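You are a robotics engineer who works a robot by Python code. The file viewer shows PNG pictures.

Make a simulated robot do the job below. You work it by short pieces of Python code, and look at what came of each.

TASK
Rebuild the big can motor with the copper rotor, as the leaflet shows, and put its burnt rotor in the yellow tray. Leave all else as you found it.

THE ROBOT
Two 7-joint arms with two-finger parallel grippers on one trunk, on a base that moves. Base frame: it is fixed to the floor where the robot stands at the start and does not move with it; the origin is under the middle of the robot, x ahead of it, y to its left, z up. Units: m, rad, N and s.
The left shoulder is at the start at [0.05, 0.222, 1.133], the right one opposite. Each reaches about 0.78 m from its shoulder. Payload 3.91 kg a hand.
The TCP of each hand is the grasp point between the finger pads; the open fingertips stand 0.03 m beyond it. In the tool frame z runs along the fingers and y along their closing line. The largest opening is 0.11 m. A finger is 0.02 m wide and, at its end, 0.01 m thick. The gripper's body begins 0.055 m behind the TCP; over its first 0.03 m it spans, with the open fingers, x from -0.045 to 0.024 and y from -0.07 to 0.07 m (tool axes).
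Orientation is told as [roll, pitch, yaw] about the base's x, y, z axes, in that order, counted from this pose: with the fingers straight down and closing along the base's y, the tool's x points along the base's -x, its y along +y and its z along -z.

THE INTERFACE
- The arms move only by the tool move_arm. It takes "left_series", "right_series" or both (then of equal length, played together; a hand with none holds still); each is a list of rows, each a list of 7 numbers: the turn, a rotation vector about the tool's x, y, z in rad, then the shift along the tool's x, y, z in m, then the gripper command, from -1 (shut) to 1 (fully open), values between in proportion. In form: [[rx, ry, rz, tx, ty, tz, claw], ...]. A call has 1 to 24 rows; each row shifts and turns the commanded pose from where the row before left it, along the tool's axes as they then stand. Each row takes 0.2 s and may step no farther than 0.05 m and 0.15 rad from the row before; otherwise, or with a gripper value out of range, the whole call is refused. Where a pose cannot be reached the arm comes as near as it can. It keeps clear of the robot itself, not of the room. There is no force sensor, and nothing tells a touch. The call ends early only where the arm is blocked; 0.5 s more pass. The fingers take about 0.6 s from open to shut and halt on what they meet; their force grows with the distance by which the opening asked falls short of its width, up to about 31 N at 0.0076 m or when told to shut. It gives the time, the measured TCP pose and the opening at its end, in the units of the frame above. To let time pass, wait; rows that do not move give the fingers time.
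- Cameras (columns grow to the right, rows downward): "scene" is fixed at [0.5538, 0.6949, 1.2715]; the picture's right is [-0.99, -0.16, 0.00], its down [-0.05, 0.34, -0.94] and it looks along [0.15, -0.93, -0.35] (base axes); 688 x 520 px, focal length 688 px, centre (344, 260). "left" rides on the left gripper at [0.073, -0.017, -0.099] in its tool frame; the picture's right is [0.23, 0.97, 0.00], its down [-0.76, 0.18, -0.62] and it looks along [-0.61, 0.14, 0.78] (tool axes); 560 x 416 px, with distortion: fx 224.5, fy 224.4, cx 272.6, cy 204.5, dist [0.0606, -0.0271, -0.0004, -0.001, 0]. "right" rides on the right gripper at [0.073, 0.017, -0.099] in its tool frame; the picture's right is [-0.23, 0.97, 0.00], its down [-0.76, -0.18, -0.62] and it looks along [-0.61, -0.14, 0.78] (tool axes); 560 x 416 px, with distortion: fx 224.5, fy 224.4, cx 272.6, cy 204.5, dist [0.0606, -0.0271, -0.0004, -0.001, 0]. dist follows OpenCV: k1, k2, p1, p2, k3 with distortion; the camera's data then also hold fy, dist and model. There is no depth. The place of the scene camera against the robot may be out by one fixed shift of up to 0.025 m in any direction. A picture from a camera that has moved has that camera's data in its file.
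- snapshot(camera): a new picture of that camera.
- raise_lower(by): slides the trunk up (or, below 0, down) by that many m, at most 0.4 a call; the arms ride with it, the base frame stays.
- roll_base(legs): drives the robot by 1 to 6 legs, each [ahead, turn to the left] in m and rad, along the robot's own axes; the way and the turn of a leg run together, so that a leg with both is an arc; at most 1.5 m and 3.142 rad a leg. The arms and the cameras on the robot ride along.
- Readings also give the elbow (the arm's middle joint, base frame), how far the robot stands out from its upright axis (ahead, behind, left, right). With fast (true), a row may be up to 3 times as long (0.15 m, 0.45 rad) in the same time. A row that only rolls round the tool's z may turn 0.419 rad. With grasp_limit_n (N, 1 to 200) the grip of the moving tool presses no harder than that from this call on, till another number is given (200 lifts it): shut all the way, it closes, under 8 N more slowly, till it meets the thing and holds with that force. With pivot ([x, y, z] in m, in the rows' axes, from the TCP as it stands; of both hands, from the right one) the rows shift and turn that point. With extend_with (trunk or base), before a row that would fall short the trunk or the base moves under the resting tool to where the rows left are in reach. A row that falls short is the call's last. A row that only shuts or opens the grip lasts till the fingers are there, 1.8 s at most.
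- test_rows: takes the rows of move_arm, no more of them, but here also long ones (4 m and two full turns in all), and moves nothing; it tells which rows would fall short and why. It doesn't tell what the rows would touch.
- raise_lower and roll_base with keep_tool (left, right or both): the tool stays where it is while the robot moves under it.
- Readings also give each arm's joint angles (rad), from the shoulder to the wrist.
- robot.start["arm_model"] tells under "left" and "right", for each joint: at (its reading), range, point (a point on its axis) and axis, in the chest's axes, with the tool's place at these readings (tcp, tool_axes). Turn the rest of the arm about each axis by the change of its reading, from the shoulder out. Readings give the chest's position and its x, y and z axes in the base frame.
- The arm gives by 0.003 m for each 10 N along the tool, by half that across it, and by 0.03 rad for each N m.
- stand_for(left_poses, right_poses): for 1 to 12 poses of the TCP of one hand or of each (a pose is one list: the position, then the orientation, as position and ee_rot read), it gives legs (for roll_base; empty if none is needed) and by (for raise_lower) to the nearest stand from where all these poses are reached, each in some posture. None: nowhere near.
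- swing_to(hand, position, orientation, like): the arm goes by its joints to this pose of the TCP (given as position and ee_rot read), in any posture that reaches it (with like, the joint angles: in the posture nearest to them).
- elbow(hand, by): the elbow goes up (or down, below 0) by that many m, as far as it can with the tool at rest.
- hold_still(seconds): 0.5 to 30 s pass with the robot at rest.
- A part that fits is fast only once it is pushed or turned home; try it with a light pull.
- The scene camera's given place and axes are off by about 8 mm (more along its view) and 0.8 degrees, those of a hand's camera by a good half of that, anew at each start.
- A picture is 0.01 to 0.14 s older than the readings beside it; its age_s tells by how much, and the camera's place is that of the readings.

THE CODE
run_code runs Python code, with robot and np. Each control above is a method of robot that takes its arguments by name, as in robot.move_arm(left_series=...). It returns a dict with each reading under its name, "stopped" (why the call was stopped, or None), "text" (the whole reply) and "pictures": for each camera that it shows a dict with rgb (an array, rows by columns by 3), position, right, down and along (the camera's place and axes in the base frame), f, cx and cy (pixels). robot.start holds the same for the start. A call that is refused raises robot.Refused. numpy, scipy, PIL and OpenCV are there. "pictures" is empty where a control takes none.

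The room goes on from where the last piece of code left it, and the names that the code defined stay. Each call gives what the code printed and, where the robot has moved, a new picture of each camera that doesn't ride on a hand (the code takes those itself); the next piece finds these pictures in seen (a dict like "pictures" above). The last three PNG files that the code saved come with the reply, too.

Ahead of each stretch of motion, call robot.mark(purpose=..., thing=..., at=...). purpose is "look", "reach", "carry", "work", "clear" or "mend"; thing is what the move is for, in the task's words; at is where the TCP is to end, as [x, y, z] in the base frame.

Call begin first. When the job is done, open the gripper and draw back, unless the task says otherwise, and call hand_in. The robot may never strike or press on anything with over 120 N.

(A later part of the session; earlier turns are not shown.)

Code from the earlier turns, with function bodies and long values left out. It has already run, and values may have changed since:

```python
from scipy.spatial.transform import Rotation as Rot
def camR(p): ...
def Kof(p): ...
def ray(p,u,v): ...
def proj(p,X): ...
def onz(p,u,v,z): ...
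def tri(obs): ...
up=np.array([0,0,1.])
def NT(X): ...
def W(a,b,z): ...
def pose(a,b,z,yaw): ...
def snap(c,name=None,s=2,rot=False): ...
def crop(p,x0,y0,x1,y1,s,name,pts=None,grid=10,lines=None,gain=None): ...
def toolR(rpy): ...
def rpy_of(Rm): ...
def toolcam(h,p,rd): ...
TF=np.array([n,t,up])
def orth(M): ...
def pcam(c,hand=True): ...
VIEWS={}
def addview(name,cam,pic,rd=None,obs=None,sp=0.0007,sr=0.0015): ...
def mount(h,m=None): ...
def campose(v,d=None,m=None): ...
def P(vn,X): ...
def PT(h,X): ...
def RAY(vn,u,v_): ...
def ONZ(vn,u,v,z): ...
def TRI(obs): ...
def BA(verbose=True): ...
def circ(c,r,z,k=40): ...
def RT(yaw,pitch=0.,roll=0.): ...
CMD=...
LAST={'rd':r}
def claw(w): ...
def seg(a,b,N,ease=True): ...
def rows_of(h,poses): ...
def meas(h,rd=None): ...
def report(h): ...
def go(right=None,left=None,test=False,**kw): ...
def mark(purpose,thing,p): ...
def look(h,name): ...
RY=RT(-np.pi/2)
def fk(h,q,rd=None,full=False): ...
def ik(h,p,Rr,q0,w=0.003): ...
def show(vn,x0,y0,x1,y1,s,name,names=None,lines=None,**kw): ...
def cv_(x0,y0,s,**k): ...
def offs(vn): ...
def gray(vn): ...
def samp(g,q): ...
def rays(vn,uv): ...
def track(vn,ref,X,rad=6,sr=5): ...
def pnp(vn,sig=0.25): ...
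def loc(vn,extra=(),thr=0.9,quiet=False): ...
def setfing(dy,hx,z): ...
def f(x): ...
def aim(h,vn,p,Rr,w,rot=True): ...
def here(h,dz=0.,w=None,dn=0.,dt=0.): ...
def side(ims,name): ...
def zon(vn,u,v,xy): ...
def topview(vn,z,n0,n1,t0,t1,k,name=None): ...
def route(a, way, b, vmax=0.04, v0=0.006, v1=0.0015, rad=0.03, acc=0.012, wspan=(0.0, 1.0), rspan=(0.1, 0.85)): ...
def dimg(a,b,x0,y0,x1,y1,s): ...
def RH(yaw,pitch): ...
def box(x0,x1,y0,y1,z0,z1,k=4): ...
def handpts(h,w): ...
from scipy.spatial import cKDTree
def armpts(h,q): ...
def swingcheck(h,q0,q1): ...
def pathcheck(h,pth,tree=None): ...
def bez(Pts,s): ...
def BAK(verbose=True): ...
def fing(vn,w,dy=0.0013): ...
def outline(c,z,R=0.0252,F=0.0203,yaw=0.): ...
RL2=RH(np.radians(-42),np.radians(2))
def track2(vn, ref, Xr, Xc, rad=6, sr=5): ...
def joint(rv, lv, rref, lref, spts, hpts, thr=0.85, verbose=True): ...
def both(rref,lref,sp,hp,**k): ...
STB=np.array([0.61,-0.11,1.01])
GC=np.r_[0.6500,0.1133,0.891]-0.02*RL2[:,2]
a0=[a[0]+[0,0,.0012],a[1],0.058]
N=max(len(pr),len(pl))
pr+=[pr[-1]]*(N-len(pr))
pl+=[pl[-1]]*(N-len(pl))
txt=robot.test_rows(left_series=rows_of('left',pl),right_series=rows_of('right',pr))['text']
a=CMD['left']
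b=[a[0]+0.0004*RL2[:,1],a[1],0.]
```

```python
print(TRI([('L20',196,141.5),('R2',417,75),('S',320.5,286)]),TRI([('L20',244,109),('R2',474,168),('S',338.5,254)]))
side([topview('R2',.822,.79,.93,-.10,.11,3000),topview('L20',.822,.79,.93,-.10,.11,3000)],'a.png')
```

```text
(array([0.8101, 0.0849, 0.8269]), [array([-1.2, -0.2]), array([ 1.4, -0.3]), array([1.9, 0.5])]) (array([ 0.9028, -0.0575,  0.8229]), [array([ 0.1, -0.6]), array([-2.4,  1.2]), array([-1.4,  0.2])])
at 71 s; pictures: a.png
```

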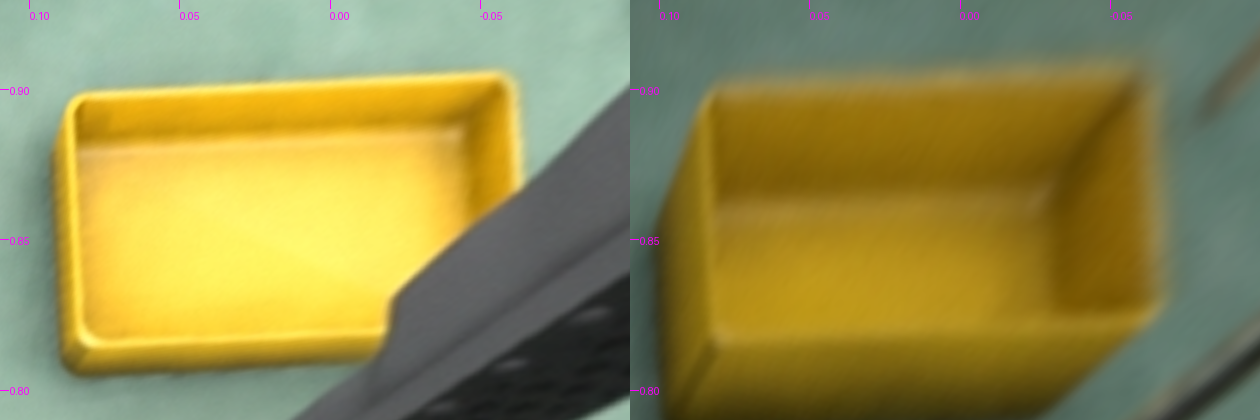

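```python
def frame(x,z):
    x=np.array(x,float);x/=np.linalg.norm(x);z=np.array(z,float);z-=x*(x@z);z/=np.linalg.norm(z);return np.c_[x,np.cross(z,x),z]
yw=np.radians(-8);pt=np.radians(55)
Rax=frame([-np.sin(yw),np.cos(yw),0],[np.cos(pt)*np.cos(yw),np.cos(pt)*np.sin(yw),-np.sin(pt)])
RTR=Rax@frame([0,0,1],RL2[:,2]).T@RL2
CT=np.array([0.864,0.036,0.8255]);PTR=CT-0.02*RTR[:,2]
a=CMD['left'];top=[np.array([a[0][0],a[0][1],0.972]),a[1],0.]
p1=route(a,[],top,v0=0.008,acc=0.006,v1=0.012)
N=17;p2=[];rv=Rot.from_matrix(RL2.T@RTR).as_rotvec();print(np.linalg.norm(rv))
pre=PTR+[-0.004,0,0.03]
for i in range(1,N+1):
    s=i/N;se=0.7*s+0.3*(3*s*s-2*s**3)
    p2.append([bez([top[0],top[0]+[0.005,0,0.07],[0.845,0.04,0.99],pre],se),RL2@Rot.from_rotvec(np.clip((s-0.05)/0.9,0,1)*rv).as_matrix(),0.])
pth=p1+p2;print(len(pth),np.linalg.norm(np.array(rows_of('left',pth))[:,:3],axis=1).max(),np.linalg.norm(np.array(rows_of('left',pth))[:,3:6],axis=1).max())
hr,fr=armpts('right',LAST['rd']['right_joint angles']);tr=cKDTree(hr)
axl=RL2.T@up
for p,Rr,w in pth:
    hp=p+handpts('left',.012)@Rr.T;end=p+Rr@(np.array([0,0,.02])-0.087*axl)
    print(p,'end',end,'right %.3f'%tr.query(np.r_[hp,[end]])[0].min(),'can %.3f'%np.min(np.hypot(np.maximum(np.hypot(hp[:,0]-.65,hp[:,1]-.113)-.025,0),np.maximum(hp[:,2]-.878,0))),'low %.3f'%hp[:,2].min())
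print(robot.test_rows(left_series=rows_of('left',pth))['text'])
print(robot.test_rows(left_series=rows_of('left',p1[-1:]+p2+[[PTR,RTR,0.]]))['text'])
```

```text
2.0843479221090555
22 0.1362318903339255 0.024667519850722675
[0.6349 0.1269 0.9108] end [0.6497 0.1135 0.8231] right 0.196 can 0.022 low 0.868
[0.6349 0.1269 0.9227] end [0.6497 0.1135 0.835 ] right 0.193 can 0.034 low 0.880
[0.6349 0.1269 0.9397] end [0.6497 0.1135 0.852 ] right 0.182 can 0.051 low 0.897
[0.6349 0.1269 0.9618] end [0.6497 0.1135 0.8741] right 0.164 can 0.066 low 0.919
[0.6349 0.1269 0.972 ] end [0.6497 0.1135 0.8843] right 0.157 can 0.073 low 0.929
[0.6367 0.1264 0.9806] end [0.6505 0.1123 0.8928] right 0.150 can 0.078 low 0.937
[0.6412 0.1247 0.9885] end [0.6486 0.1055 0.901 ] right 0.143 can 0.083 low 0.939
[0.649  0.1217 0.9953] end [0.6504 0.0969 0.9088] right 0.129 can 0.085 low 0.941
[0.6601 0.1173 1.0003] end [0.6561 0.0865 0.9158] right 0.113 can 0.084 low 0.943
[0.6744 0.1114 1.0031] end [0.6657 0.0746 0.9215] right 0.101 can 0.079 low 0.944
[0.6916 0.1044 1.0034] end [0.6789 0.0612 0.9255] right 0.091 can 0.072 low 0.944
[0.7109 0.0963 1.0011] end [0.6952 0.0469 0.9276] right 0.083 can 0.066 low 0.943
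[0.7317 0.0877 0.996 ] end [0.7137 0.0321 0.9276] right 0.074 can 0.062 low 0.940
[0.7529 0.0788 0.9883] end [0.7337 0.0173 0.9255] right 0.066 can 0.058 low 0.936
[0.7736 0.0701 0.9781] end [0.7542 0.0031 0.9214] right 0.060 can 0.056 low 0.931
[0.7929 0.062  0.9658] end [ 0.7742 -0.0102  0.9155] right 0.050 can 0.061 low 0.925
[0.81   0.0548 0.9516] end [ 0.7929 -0.022   0.908 ] right 0.037 can 0.070 low 0.913
[0.8242 0.0487 0.9362] end [ 0.8097 -0.032   0.8992] right 0.031 can 0.079 low 0.897
[0.8351 0.0441 0.9199] end [ 0.8241 -0.0399  0.8897] right 0.046 can 0.084 low 0.880
[0.8427 0.0409 0.9033] end [ 0.836  -0.0457  0.8797] right 0.062 can 0.086 low 0.864
[0.8471 0.039  0.8871] end [ 0.8454 -0.0493  0.8698] right 0.071 can 0.085 low 0.849
[0.8487 0.0383 0.8719] end [ 0.8479 -0.0502  0.8555] right 0.080 can 0.082 low 0.833
every row is in reach
every row is in reach
at 71 s; pictures: scene
```

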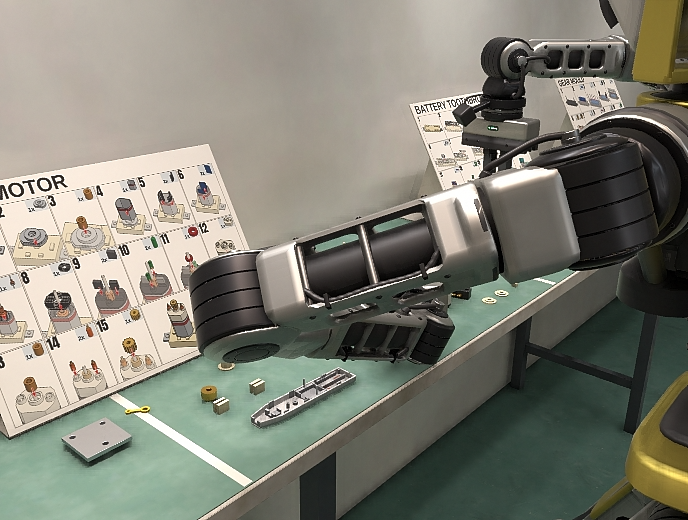

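```python
def RE(yaw,pitch,roll): return RH(yaw,pitch)@Rot.from_rotvec([0,0,roll]).as_matrix()
def eul(Rr):
    z=Rr[:,2];yw=np.arctan2(z[1],z[0]);pt=-np.arcsin(z[2]);M=RH(yw,pt).T@Rr;return np.array([yw,pt,np.arctan2(M[1,0],M[0,0])])
e0=eul(RL2);e1=eul(RTR);print(np.degrees(e0),np.degrees(e1))
a=CMD['left'];top=[np.array([a[0][0],a[0][1],0.976]),a[1],0.]
p1=route(a,[],top,v0=0.008,acc=0.006,v1=0.012)
N=18;p2=[]
for i in range(1,N+1):
    s=i/N;se=0.7*s+0.3*(3*s*s-2*s**3)
    p2.append([bez([top[0],top[0]+[0.005,0,0.06],[0.845,0.05,0.99],pre],se),RE(*(e0+np.clip((s-0.04)/0.93,0,1)*(e1-e0))),0.])
pth=p1+p2;print(len(pth),np.linalg.norm(np.array(rows_of('left',pth))[:,:3],axis=1).max())
cl=[tr.query(p+handpts('left',.012)@Rr.T)[0].min() for p,Rr,w in pth];print(min(cl))
txt=robot.test_rows(left_series=rows_of('left',pth))['text'];print(txt)
if 'every row' in txt and min(cl)>0.06:
    mark('carry','burnt rotor: lay it in the yellow tray',PTR)
    go(left=pth)
    L23=look('left','L23');loc('L23');S23=snap('scene');R42=look('right','R42')
    show('L23',0,0,560,300,2.5,'a.png',names=[],grid=20,gain=.7)
    crop(S23,270,200,450,360,6,'b.png')
```

```text
[-42.   2.  -0.] [-11.484   54.9502 -92.8534]
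23 0.13519789072036903
0.05857383985922118
every row is in reach
at 71 s; pictures: scene
```

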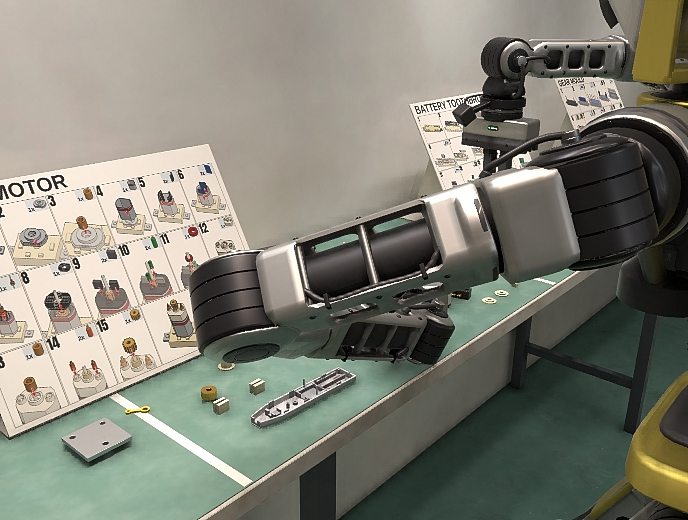

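```python
mark('carry','burnt rotor: lay it in the yellow tray',PTR)
go(left=pth);report('right')
L23=look('left','L23');loc('L23');S23=snap('scene');R42=look('right','R42')
show('L23',0,0,560,300,2.5,'a.png',names=[],grid=20,gain=.7)
crop(S23,270,200,450,360,6,'b.png')
```

```text
left cmd [0.8487 0.0383 0.8719] meas-cmd mm [ 0.2 -1.2 -0.5] rot mrad [ 0.1  3.2 -4.9] open 0.0115 j [1.257, -0.131, -1.403, 0.881, 0.733, -1.112, -0.627] chest z 1.1339
right cmd [ 0.61 -0.11  1.01] meas-cmd mm [-0.5  2.7 -0.2] rot mrad [-2.   3.   2.5] open 0.0111 j [1.972, 1.051, -1.801, 2.108, -1.34, 1.576, -0.525] chest z 1.1339
few {}
at 76 s; pictures: scene, a.png, b.png
```

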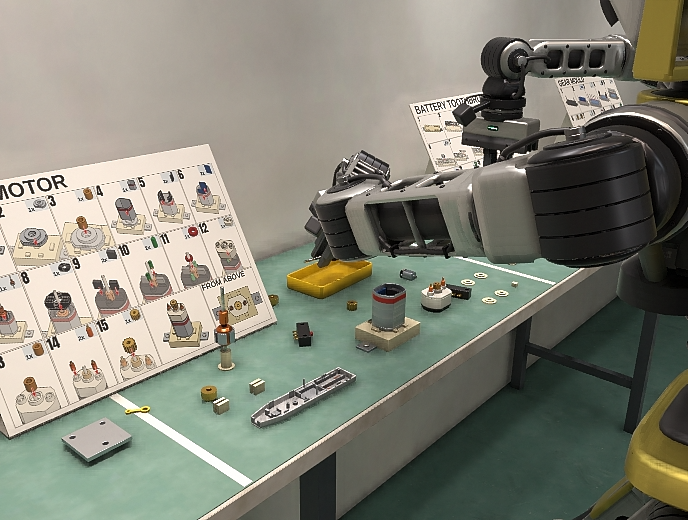

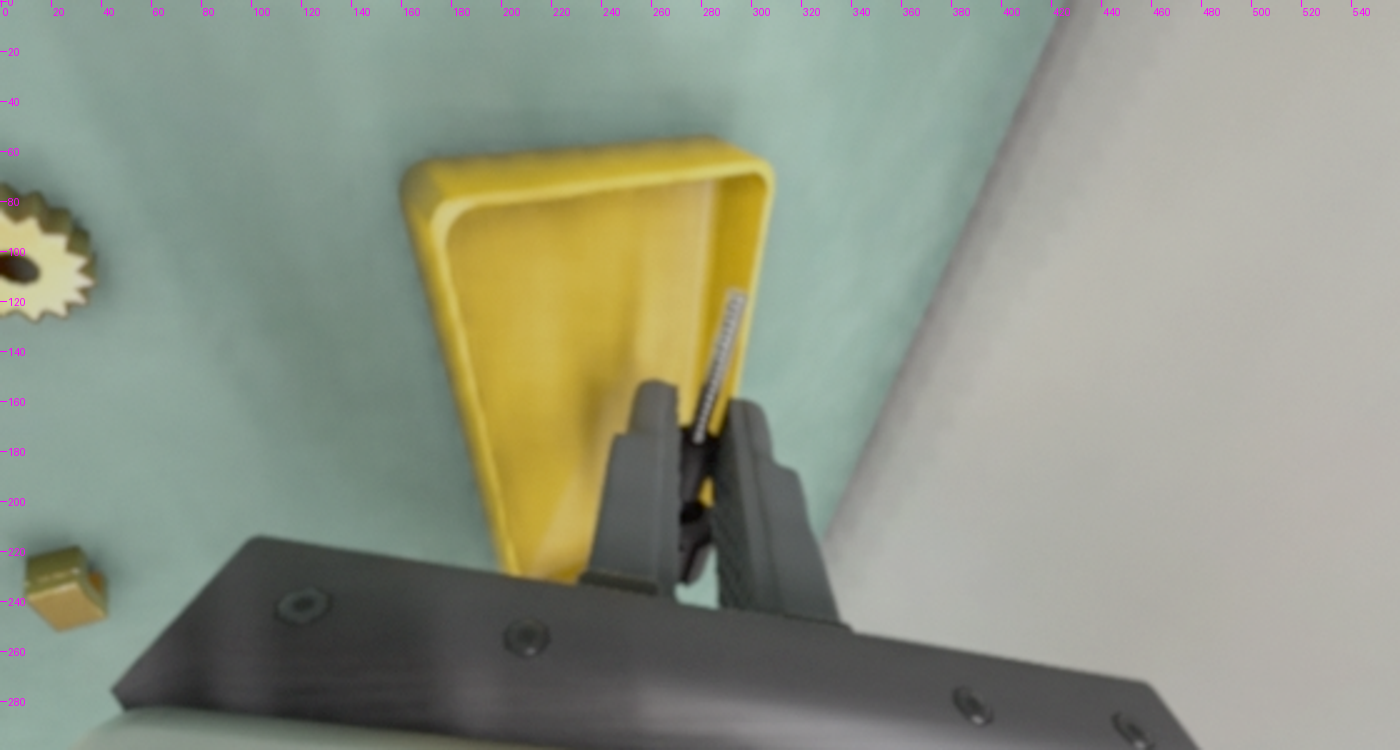

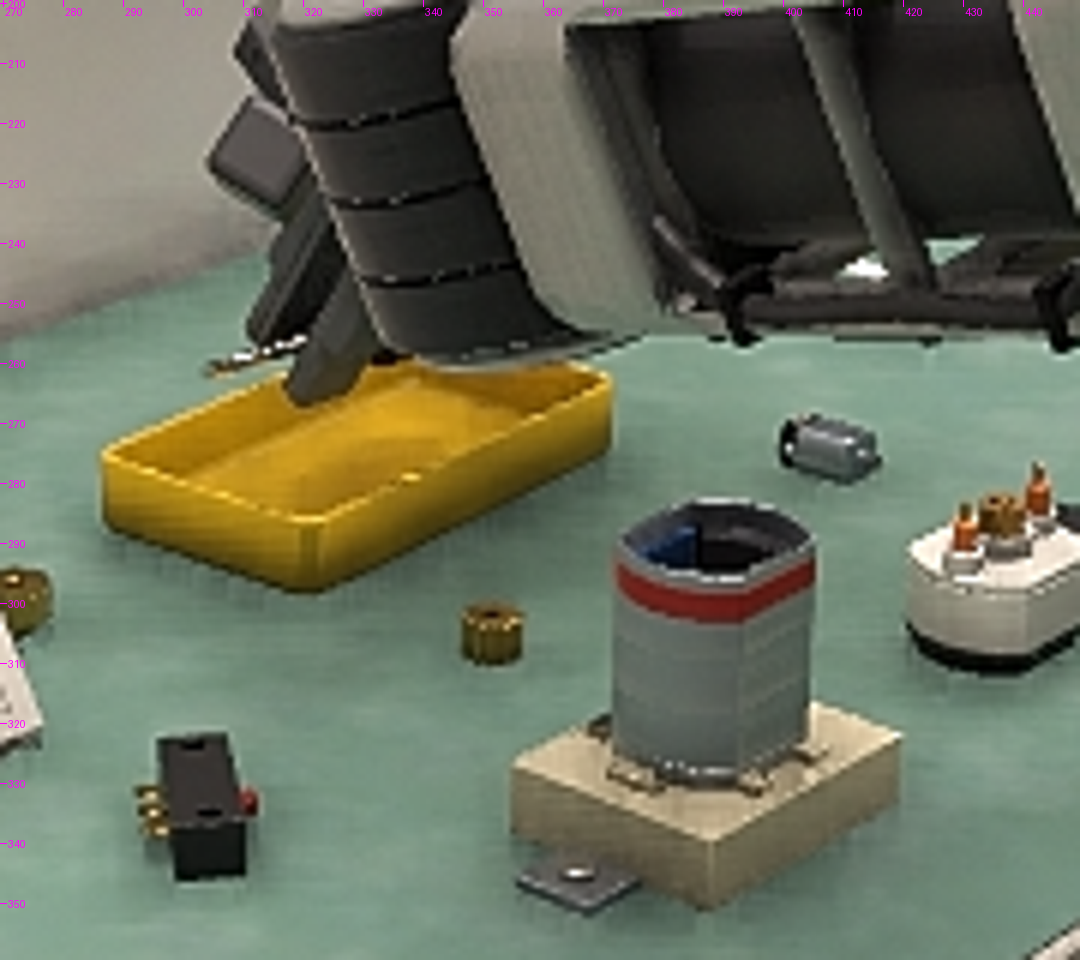

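```python
print([ONZ('L23',u,v,.825) for u,v in[(200,80),(290,69),(176,110),(204,225),(305,100)]])
b=[PTR+[0,0.001,0.0],RTR,0.]
go(left=route(CMD['left'],[],b,v0=0.008))
mark('clear','burnt rotor',PTR+[-0.03,0,0.06])
go(left=[here('left',w=0.024)]*2)
L24=look('left','L24');S24=snap('scene')
show('L24',100,40,400,260,4,'a.png',names=[],grid=20,gain=.7)
crop(S24,270,220,400,320,8,'b.png')
```

```text
[array([0.8275, 0.0837, 0.825 ]), array([0.8814, 0.0859, 0.825 ]), array([0.8139, 0.0712, 0.825 ]), array([ 0.8183, -0.0206,  0.825 ]), array([0.8985, 0.0667, 0.825 ])]
left cmd [0.8527 0.0393 0.8419] meas-cmd mm [0.4 0.1 2.5] rot mrad [ 1.8  0.9 -4.8] open 0.0115 j [1.215, -0.161, -1.415, 0.791, 0.714, -1.038, -0.648] chest z 1.1339
left cmd [0.8527 0.0393 0.8419] meas-cmd mm [ 0.4 -0.5  2.7] rot mrad [3.7 0.6 2.2] open 0.0242 j [1.215, -0.166, -1.415, 0.785, 0.71, -1.042, -0.639] chest z 1.1339
at 78 s; pictures: scene, a.png, b.png
```

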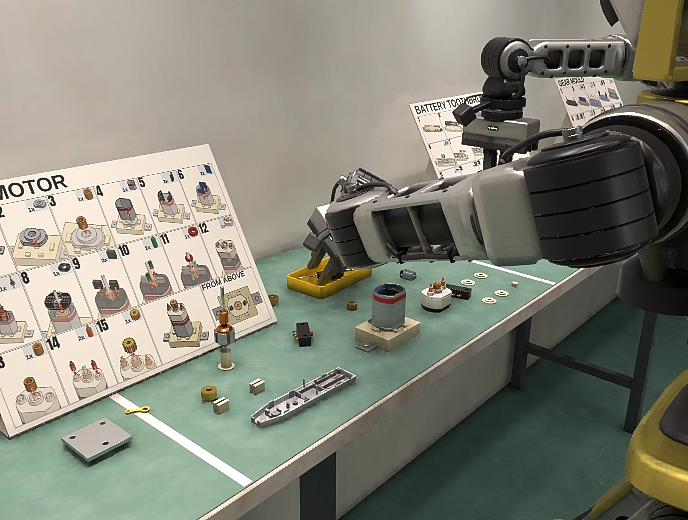

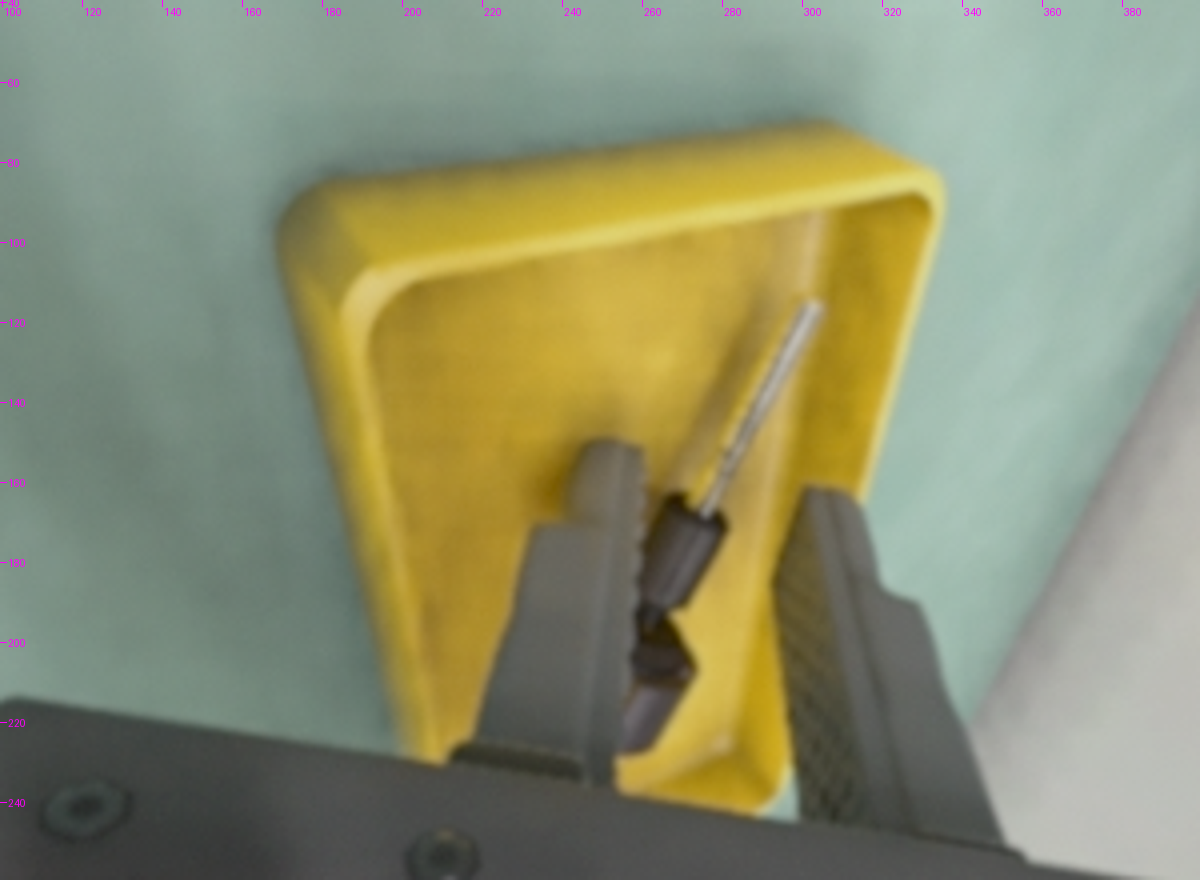

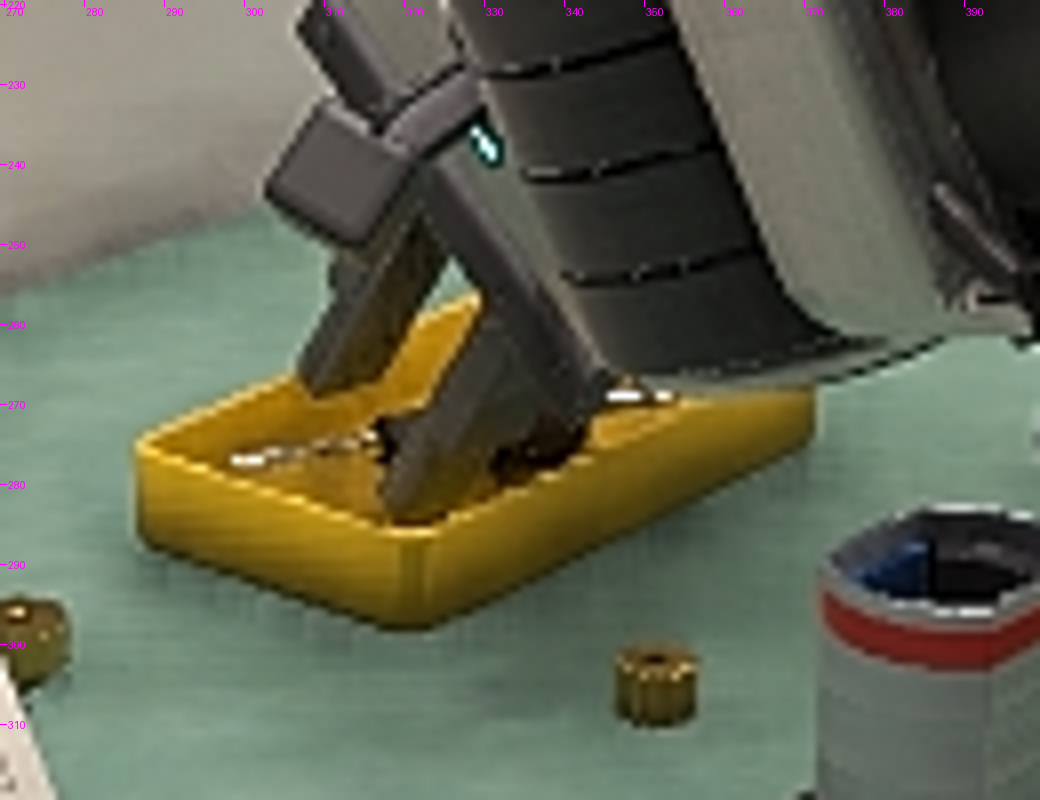

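```python
hb=TRI([('S',225.8,365.2),('L2',262.3,129.5),('L1',315,174.7)]);print(hb)
CR=hb[0][:2]
print(zon('S',221.7,286.2,CR),zon('S',222.9,311,CR),zon('L2',258.5,170.5,CR))
ls=[np.array([[*CR,.8],[*CR,.93]])]+[circ(CR,.006,z) for z in(.888,)]
side([show('S',205,275,245,375,9,None,names=[],lines=ls),show('L2',240,115,285,180,13,None,names=[],lines=ls,gain=.7)],'a.png')
```

```text
(array([0.7601, 0.3378, 0.8019]), [array([ 0.1, -0. ]), array([0.3, 0.1]), array([-0.2, -0.1])])
(np.float64(0.9210775680892553), np.float64(0.0007121320996162235)) (np.float64(0.8847907659034147), np.float64(0.00034093978983235963)) (np.float64(0.9200857497741698), np.float64(0.00043967605519722104))
at 78 s; pictures: a.png
```

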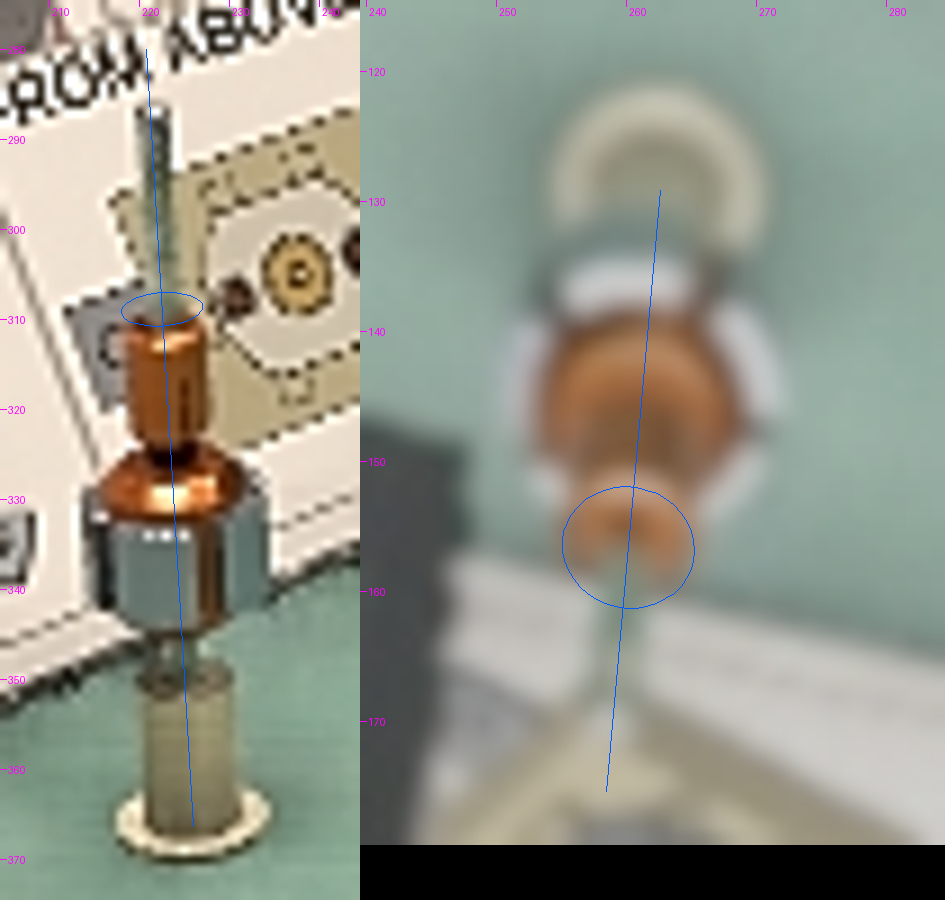

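```python
CR=np.array([0.7600,0.3376]);GN=np.r_[CR,0.8835]-0.02*RL2[:,2];PREN=GN-0.035*RL2[:,2]
a=CMD['left'];s1=[a[0]-0.035*a[1][:,2]+[0,0,.004],a[1],0.024]
p1=seg(a,s1,3,ease=False);N=21;p2=[]
for i in range(1,N+1):
    s=i/N;se=0.6*s+0.4*(3*s*s-2*s**3);se=1-(1-se)**1.25
    p2.append([bez([s1[0],s1[0]+[-0.05,0.01,0.11],[0.64,0.27,1.0],[0.655,0.42,0.90],PREN],se),RE(*(e1+np.clip((s-0.03)/0.8,0,1)*(e0-e1))),0.024+0.008*s])
pth=p1+p2;rw=np.array(rows_of('left',pth));print(len(pth),np.linalg.norm(rw[:,:3],axis=1).max(),np.linalg.norm(rw[:,3:6],axis=1).max())
def clear(h,pth):
    o=[]
    for p,Rr,w in pth:
        hp=p+handpts(h,w)@Rr.T
        o.append([tr.query(hp)[0].min(),np.min(np.hypot(np.maximum(np.hypot(hp[:,0]-CR[0],hp[:,1]-CR[1])-np.where(hp[:,2]<.866,.015,.006),0),np.maximum(hp[:,2]-.921,0))),np.min(np.hypot(np.maximum(np.hypot(hp[:,0]-.65,hp[:,1]-.113)-.025,0),np.maximum(hp[:,2]-.878,0))),np.min(np.where(hp[:,1]>.17,(0.81+0.553*(hp[:,2]-.8)-hp[:,0])*.875,1)),hp[:,2].min()])
    return np.array(o)
print(np.c_[np.array([x[0] for x in pth]),clear('left',pth)])
print(robot.test_rows(left_series=rows_of('left',pth))['text'])
```

```text
24 0.1347868475745169 0.03725136155403289
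[[0.8462 0.0406 0.8528 0.0925 0.1734 0.0754 1.     0.8107]
 [0.8396 0.042  0.8636 0.0828 0.1718 0.0701 1.     0.8216]
 [0.833  0.0433 0.8745 0.074  0.1708 0.0669 1.     0.8325]
 [0.8245 0.0467 0.8908 0.065  0.1678 0.0661 1.     0.8486]
 [0.813  0.0546 0.9073 0.0594 0.16   0.0635 0.1251 0.8643]
 [0.7988 0.068  0.9229 0.0647 0.1515 0.0545 0.1275 0.8792]
 [0.7824 0.087  0.9366 0.0835 0.1429 0.0428 0.1415 0.8925]
 [0.7645 0.1113 0.9476 0.1013 0.1356 0.0444 0.1592 0.9034]
 [0.7461 0.14   0.9553 0.122  0.1258 0.0541 0.1517 0.9114]
 [0.7284 0.1719 0.9594 0.1478 0.1115 0.0812 0.1131 0.9161]
 [0.7124 0.2055 0.9599 0.1827 0.0958 0.1045 0.125  0.9177]
 [0.6988 0.2392 0.957  0.2198 0.081  0.1143 0.1335 0.9115]
 [0.6884 0.2714 0.9514 0.2584 0.0568 0.1254 0.1383 0.9028]
 [0.6815 0.3007 0.9437 0.2954 0.041  0.1407 0.1397 0.893 ]
 [0.6781 0.3259 0.9347 0.3256 0.0366 0.1571 0.1379 0.8828]
 [0.6778 0.3465 0.9252 0.351  0.0398 0.1723 0.1329 0.8731]
 [0.6804 0.3621 0.916  0.3724 0.0433 0.1849 0.1251 0.8645]
 [0.685  0.3728 0.9076 0.3885 0.0443 0.1944 0.1165 0.8577]
 [0.691  0.3791 0.9005 0.3975 0.0431 0.2006 0.1077 0.8529]
 [0.6978 0.3816 0.8949 0.4031 0.04   0.204  0.0996 0.8504]
 [0.7045 0.3813 0.8908 0.4059 0.0356 0.2051 0.0921 0.8477]
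 [0.7107 0.3793 0.888  0.4064 0.0308 0.2045 0.0852 0.8449]
 [0.7158 0.3766 0.8863 0.4058 0.0264 0.2031 0.0797 0.8432]
 [0.7192 0.3744 0.8854 0.4049 0.0234 0.2018 0.0763 0.8424]]
every row is in reach
at 78 s; pictures: scene
```

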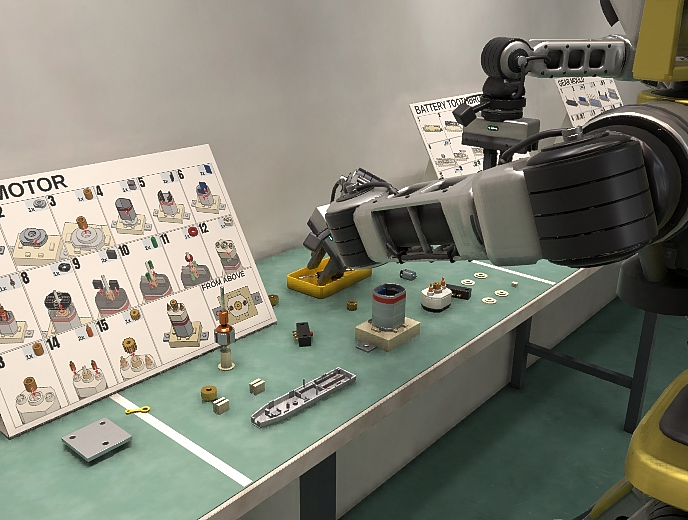

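```python
mark('reach','copper rotor',GN)
go(left=pth);report('right')
L25=look('left','L25');loc('L25');S25=snap('scene')
ls=[np.array([[*CR,.8],[*CR,.921]]),circ(CR,.006,.8848),circ(CR,.0125,.802)]
show('L25',0,0,560,300,2.5,'a.png',grid=20,gain=.7,lines=ls)
crop(S25,270,220,460,360,6,'b.png')
```

```text
left cmd [0.7192 0.3744 0.8854] meas-cmd mm [-0.9 -0.3  1.7] rot mrad [-3.4 -2.5 -0.8] open 0.0316 j [0.71, 1.229, -1.356, 1.735, -2.302, -0.527, 0.278] chest z 1.1322
right cmd [ 0.61 -0.11  1.01] meas-cmd mm [-0.6  2.5 -0.3] rot mrad [-2.   3.   2.5] open 0.0111 j [1.974, 1.051, -1.801, 2.107, -1.337, 1.58, -0.525] chest z 1.1322
L25 4 ['JNL', 'JFL', 'JFR', 'swC'] rms 0.27
  TCP [0.7181 0.3725 0.8858] true-cmd mm [-1.04 -1.88  0.38] mrad [-0.4 -4.9 -2.3]  tip [0.7404 0.3524 0.8849]
at 83 s; pictures: scene, a.png, b.png
```

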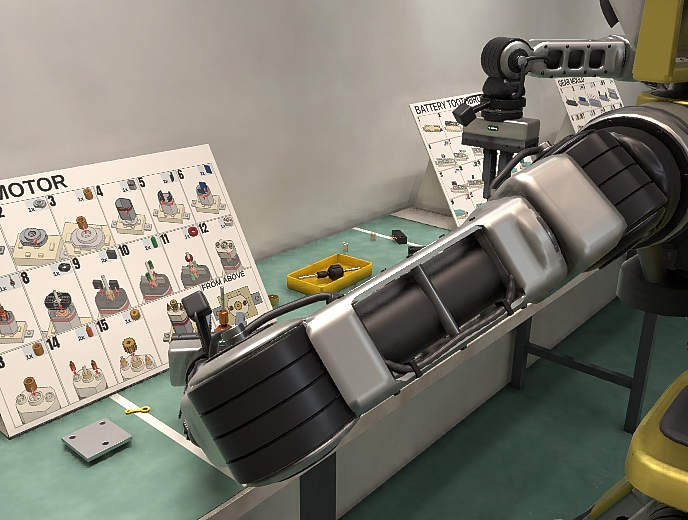

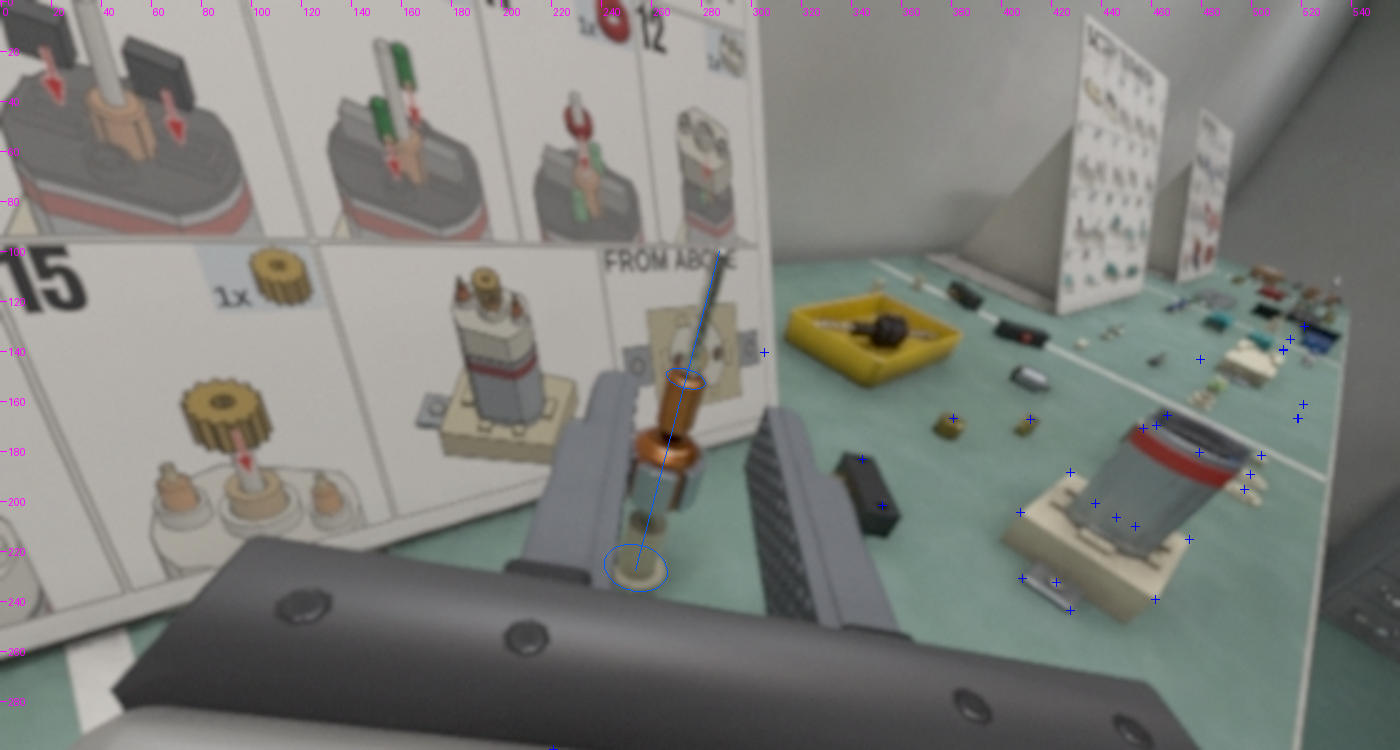

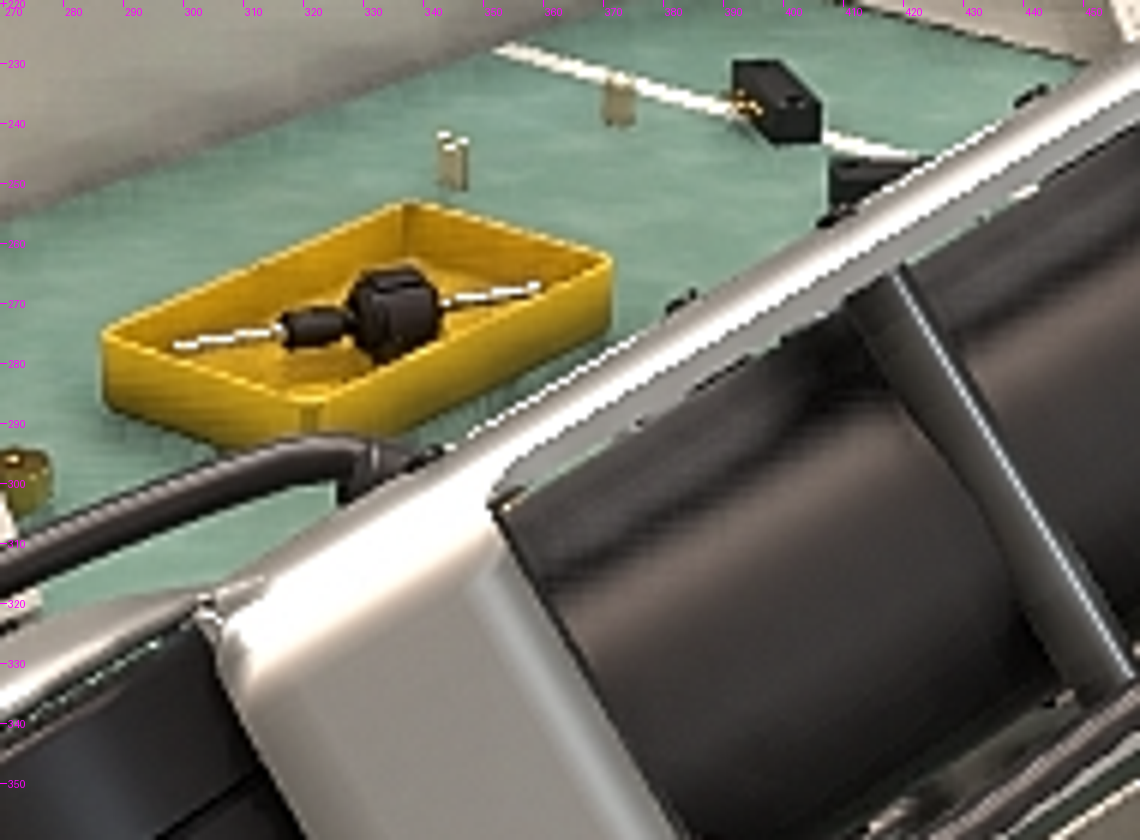

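```python
side([show('L25',235,90,305,240,6.5,None,names=[],gain=.6),show('L25',235,90,305,240,6.5,None,names=[],gain=.6,lines=ls+[circ(CR,.0025,.921),circ(CR,.0145,.8555),circ(CR,.0145,.838)]),show('L25',330,150,480,250,4,None,gain=.6)],'a.png')
print(LAST['rd']['left_elbow'],TF@np.array(LAST['rd']['left_elbow']))
```

```text
[0.6366, 0.328, 1.0451] [0.3628 0.6174 1.0451]
at 83 s; pictures: a.png
```

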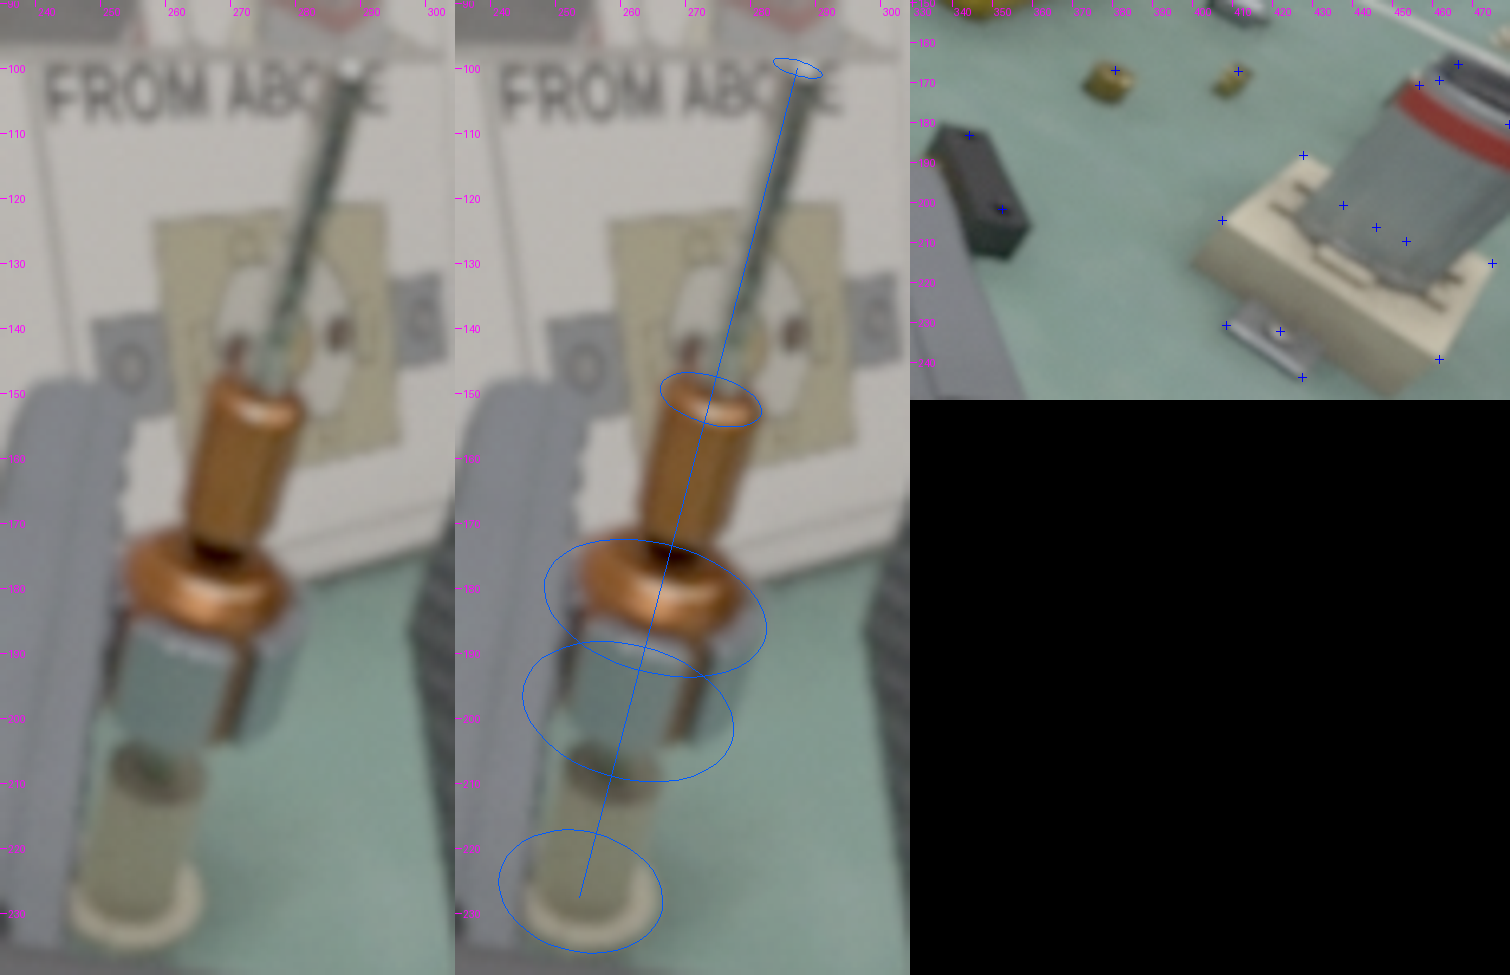

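```python
CR2=CR+0.0005*RL2[:2,1]
o=offs('L25')[0]*np.array([.7,.7,0.3])
b=[np.r_[CR2,0.8835]-0.02*RL2[:,2]-o,RL2,0.022]
go(left=route(CMD['left'],[],b,v0=0.008,wspan=(0.6,1.)))
VIEWS['L25']['ref']=True
L26=look('left','L26');loc('L26')
side([show(k,240,100,320,240,7,None,names=[],gain=.6) for k in('L20','L26')],'a.png')
v=VIEWS['L26'];print((np.r_[CR2,0.8835]-v['p'])@v['R'])
```

```text
left cmd [0.7455 0.3519 0.8841] meas-cmd mm [1.  0.6 0.7] rot mrad [ 2.1  3.4 -3.8] open 0.0226 j [0.763, 1.129, -1.353, 1.672, -2.314, -0.456, 0.295] chest z 1.1322
L26 5 ['JNL', 'JFL', 'JFR', 'swC', 'swD'] rms 0.29
  TCP [0.7459 0.3504 0.885 ] true-cmd mm [ 0.38 -1.49  0.88] mrad [ 3.8  1.2 -1.4]  tip [0.7682 0.3303 0.8838]
[-0.0007  0.0006  0.0191]
at 85 s; pictures: scene, a.png
```

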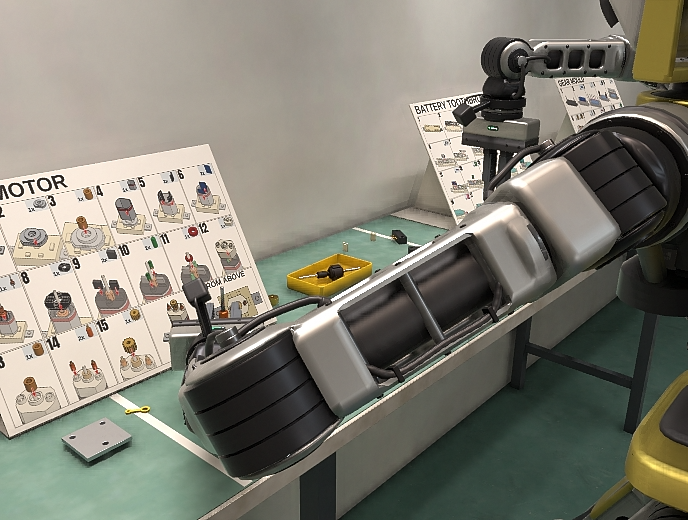

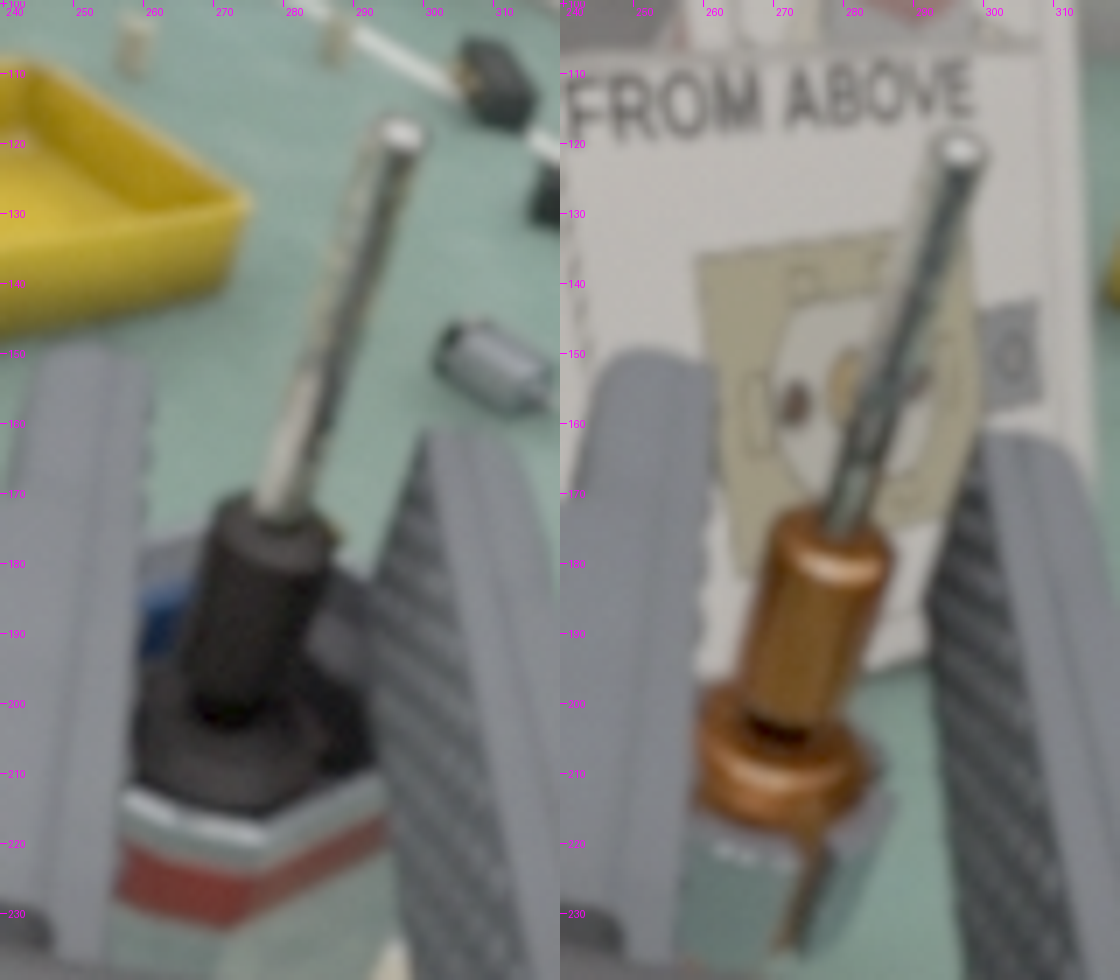

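```python
a=CMD['left'];b=[a[0]+0.0009*RL2[:,1]-[0,0,.0008],a[1],0.018]
go(left=seg(a,b,2)+[[b[0],b[1],0.]]*4)
L27=look('left','L27');loc('L27')
side([show(k,250,100,320,240,7,None,names=[],gain=.6) for k in('L21','L27')],'a.png')
```

```text
left cmd [0.7449 0.3513 0.8833] meas-cmd mm [ 0.8 -0.8  0.6] rot mrad [ 1.2  4.1 -2.8] open 0.0114 j [0.757, 1.129, -1.351, 1.674, -2.311, -0.456, 0.29] chest z 1.1321
L27 5 ['JNL', 'JFL', 'JFR', 'swC', 'swD'] rms 0.08
  TCP [0.7453 0.35   0.8838] true-cmd mm [ 0.39 -1.25  0.53] mrad [ 2.1  2.9 -2.1]  tip [0.7676 0.3299 0.8827]
at 86 s; pictures: scene, a.png
```

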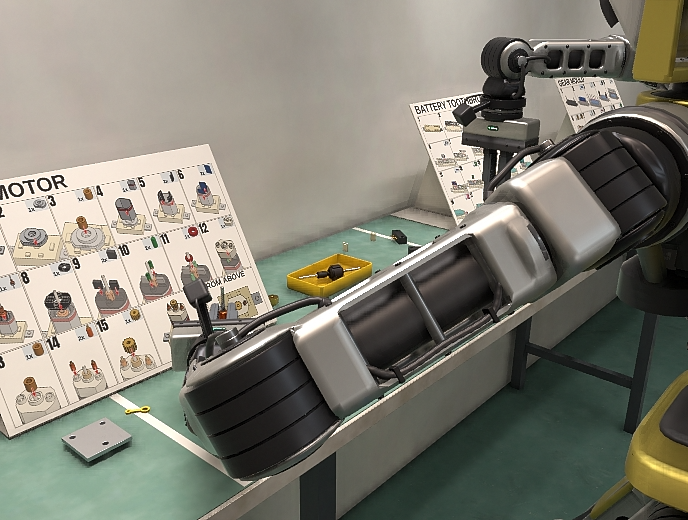

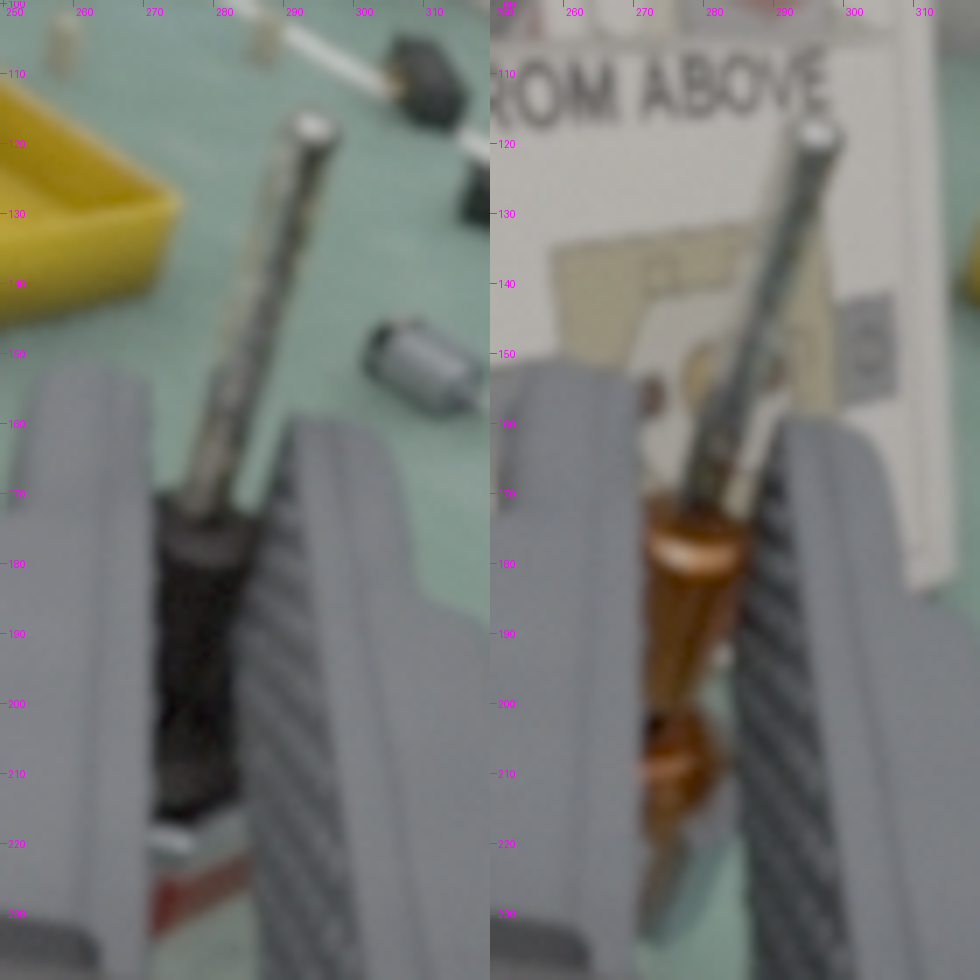

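```python
HOV=np.r_[0.6499,0.1134,0.976]-0.02*RL2[:,2]
a=CMD['left']
pth=route(a,[[a[0][0],a[0][1],0.99]],[HOV,RL2,0.],rad=0.06,v0=0.005,acc=0.007,vmax=0.035);print(len(pth),clear('left',pth)[:,0].min())
txt=robot.test_rows(left_series=rows_of('left',pth))['text'];print(txt)
if 'every row' in txt:
    mark('carry','copper rotor: put it in the can',HOV-[0,0,.085])
    go(left=pth)
    L28=look('left','L28');loc('L28');S28=snap('scene')
    side([show(k,250,100,320,250,6.5,None,names=[],gain=.6) for k in('L23','L27','L28')],'a.png')
    show('L28',0,40,560,340,2.5,'b.png',grid=20,gain=.7)
```

```text
15 0.15630142815996845
every row is in reach
left cmd [0.635  0.1268 0.9767] meas-cmd mm [ 0.6 -0.6  0. ] rot mrad [-4.  -0.7 -3.8] open 0.0114 j [-0.091, 0.14, -0.464, 2.316, -2.69, 0.663, -0.284] chest z 1.1323
L28 8 ['d1', 'd2', 'd3', 'd4', 'swA', 'cube', 'nut2', 'pin'] rms 0.15
  TCP [0.6346 0.1258 0.9741] true-cmd mm [-0.45 -0.97 -2.56] mrad [-5.   1.3 -0.7]  tip [0.6569 0.1057 0.9732]
at 90 s; pictures: scene, a.png, b.png
```

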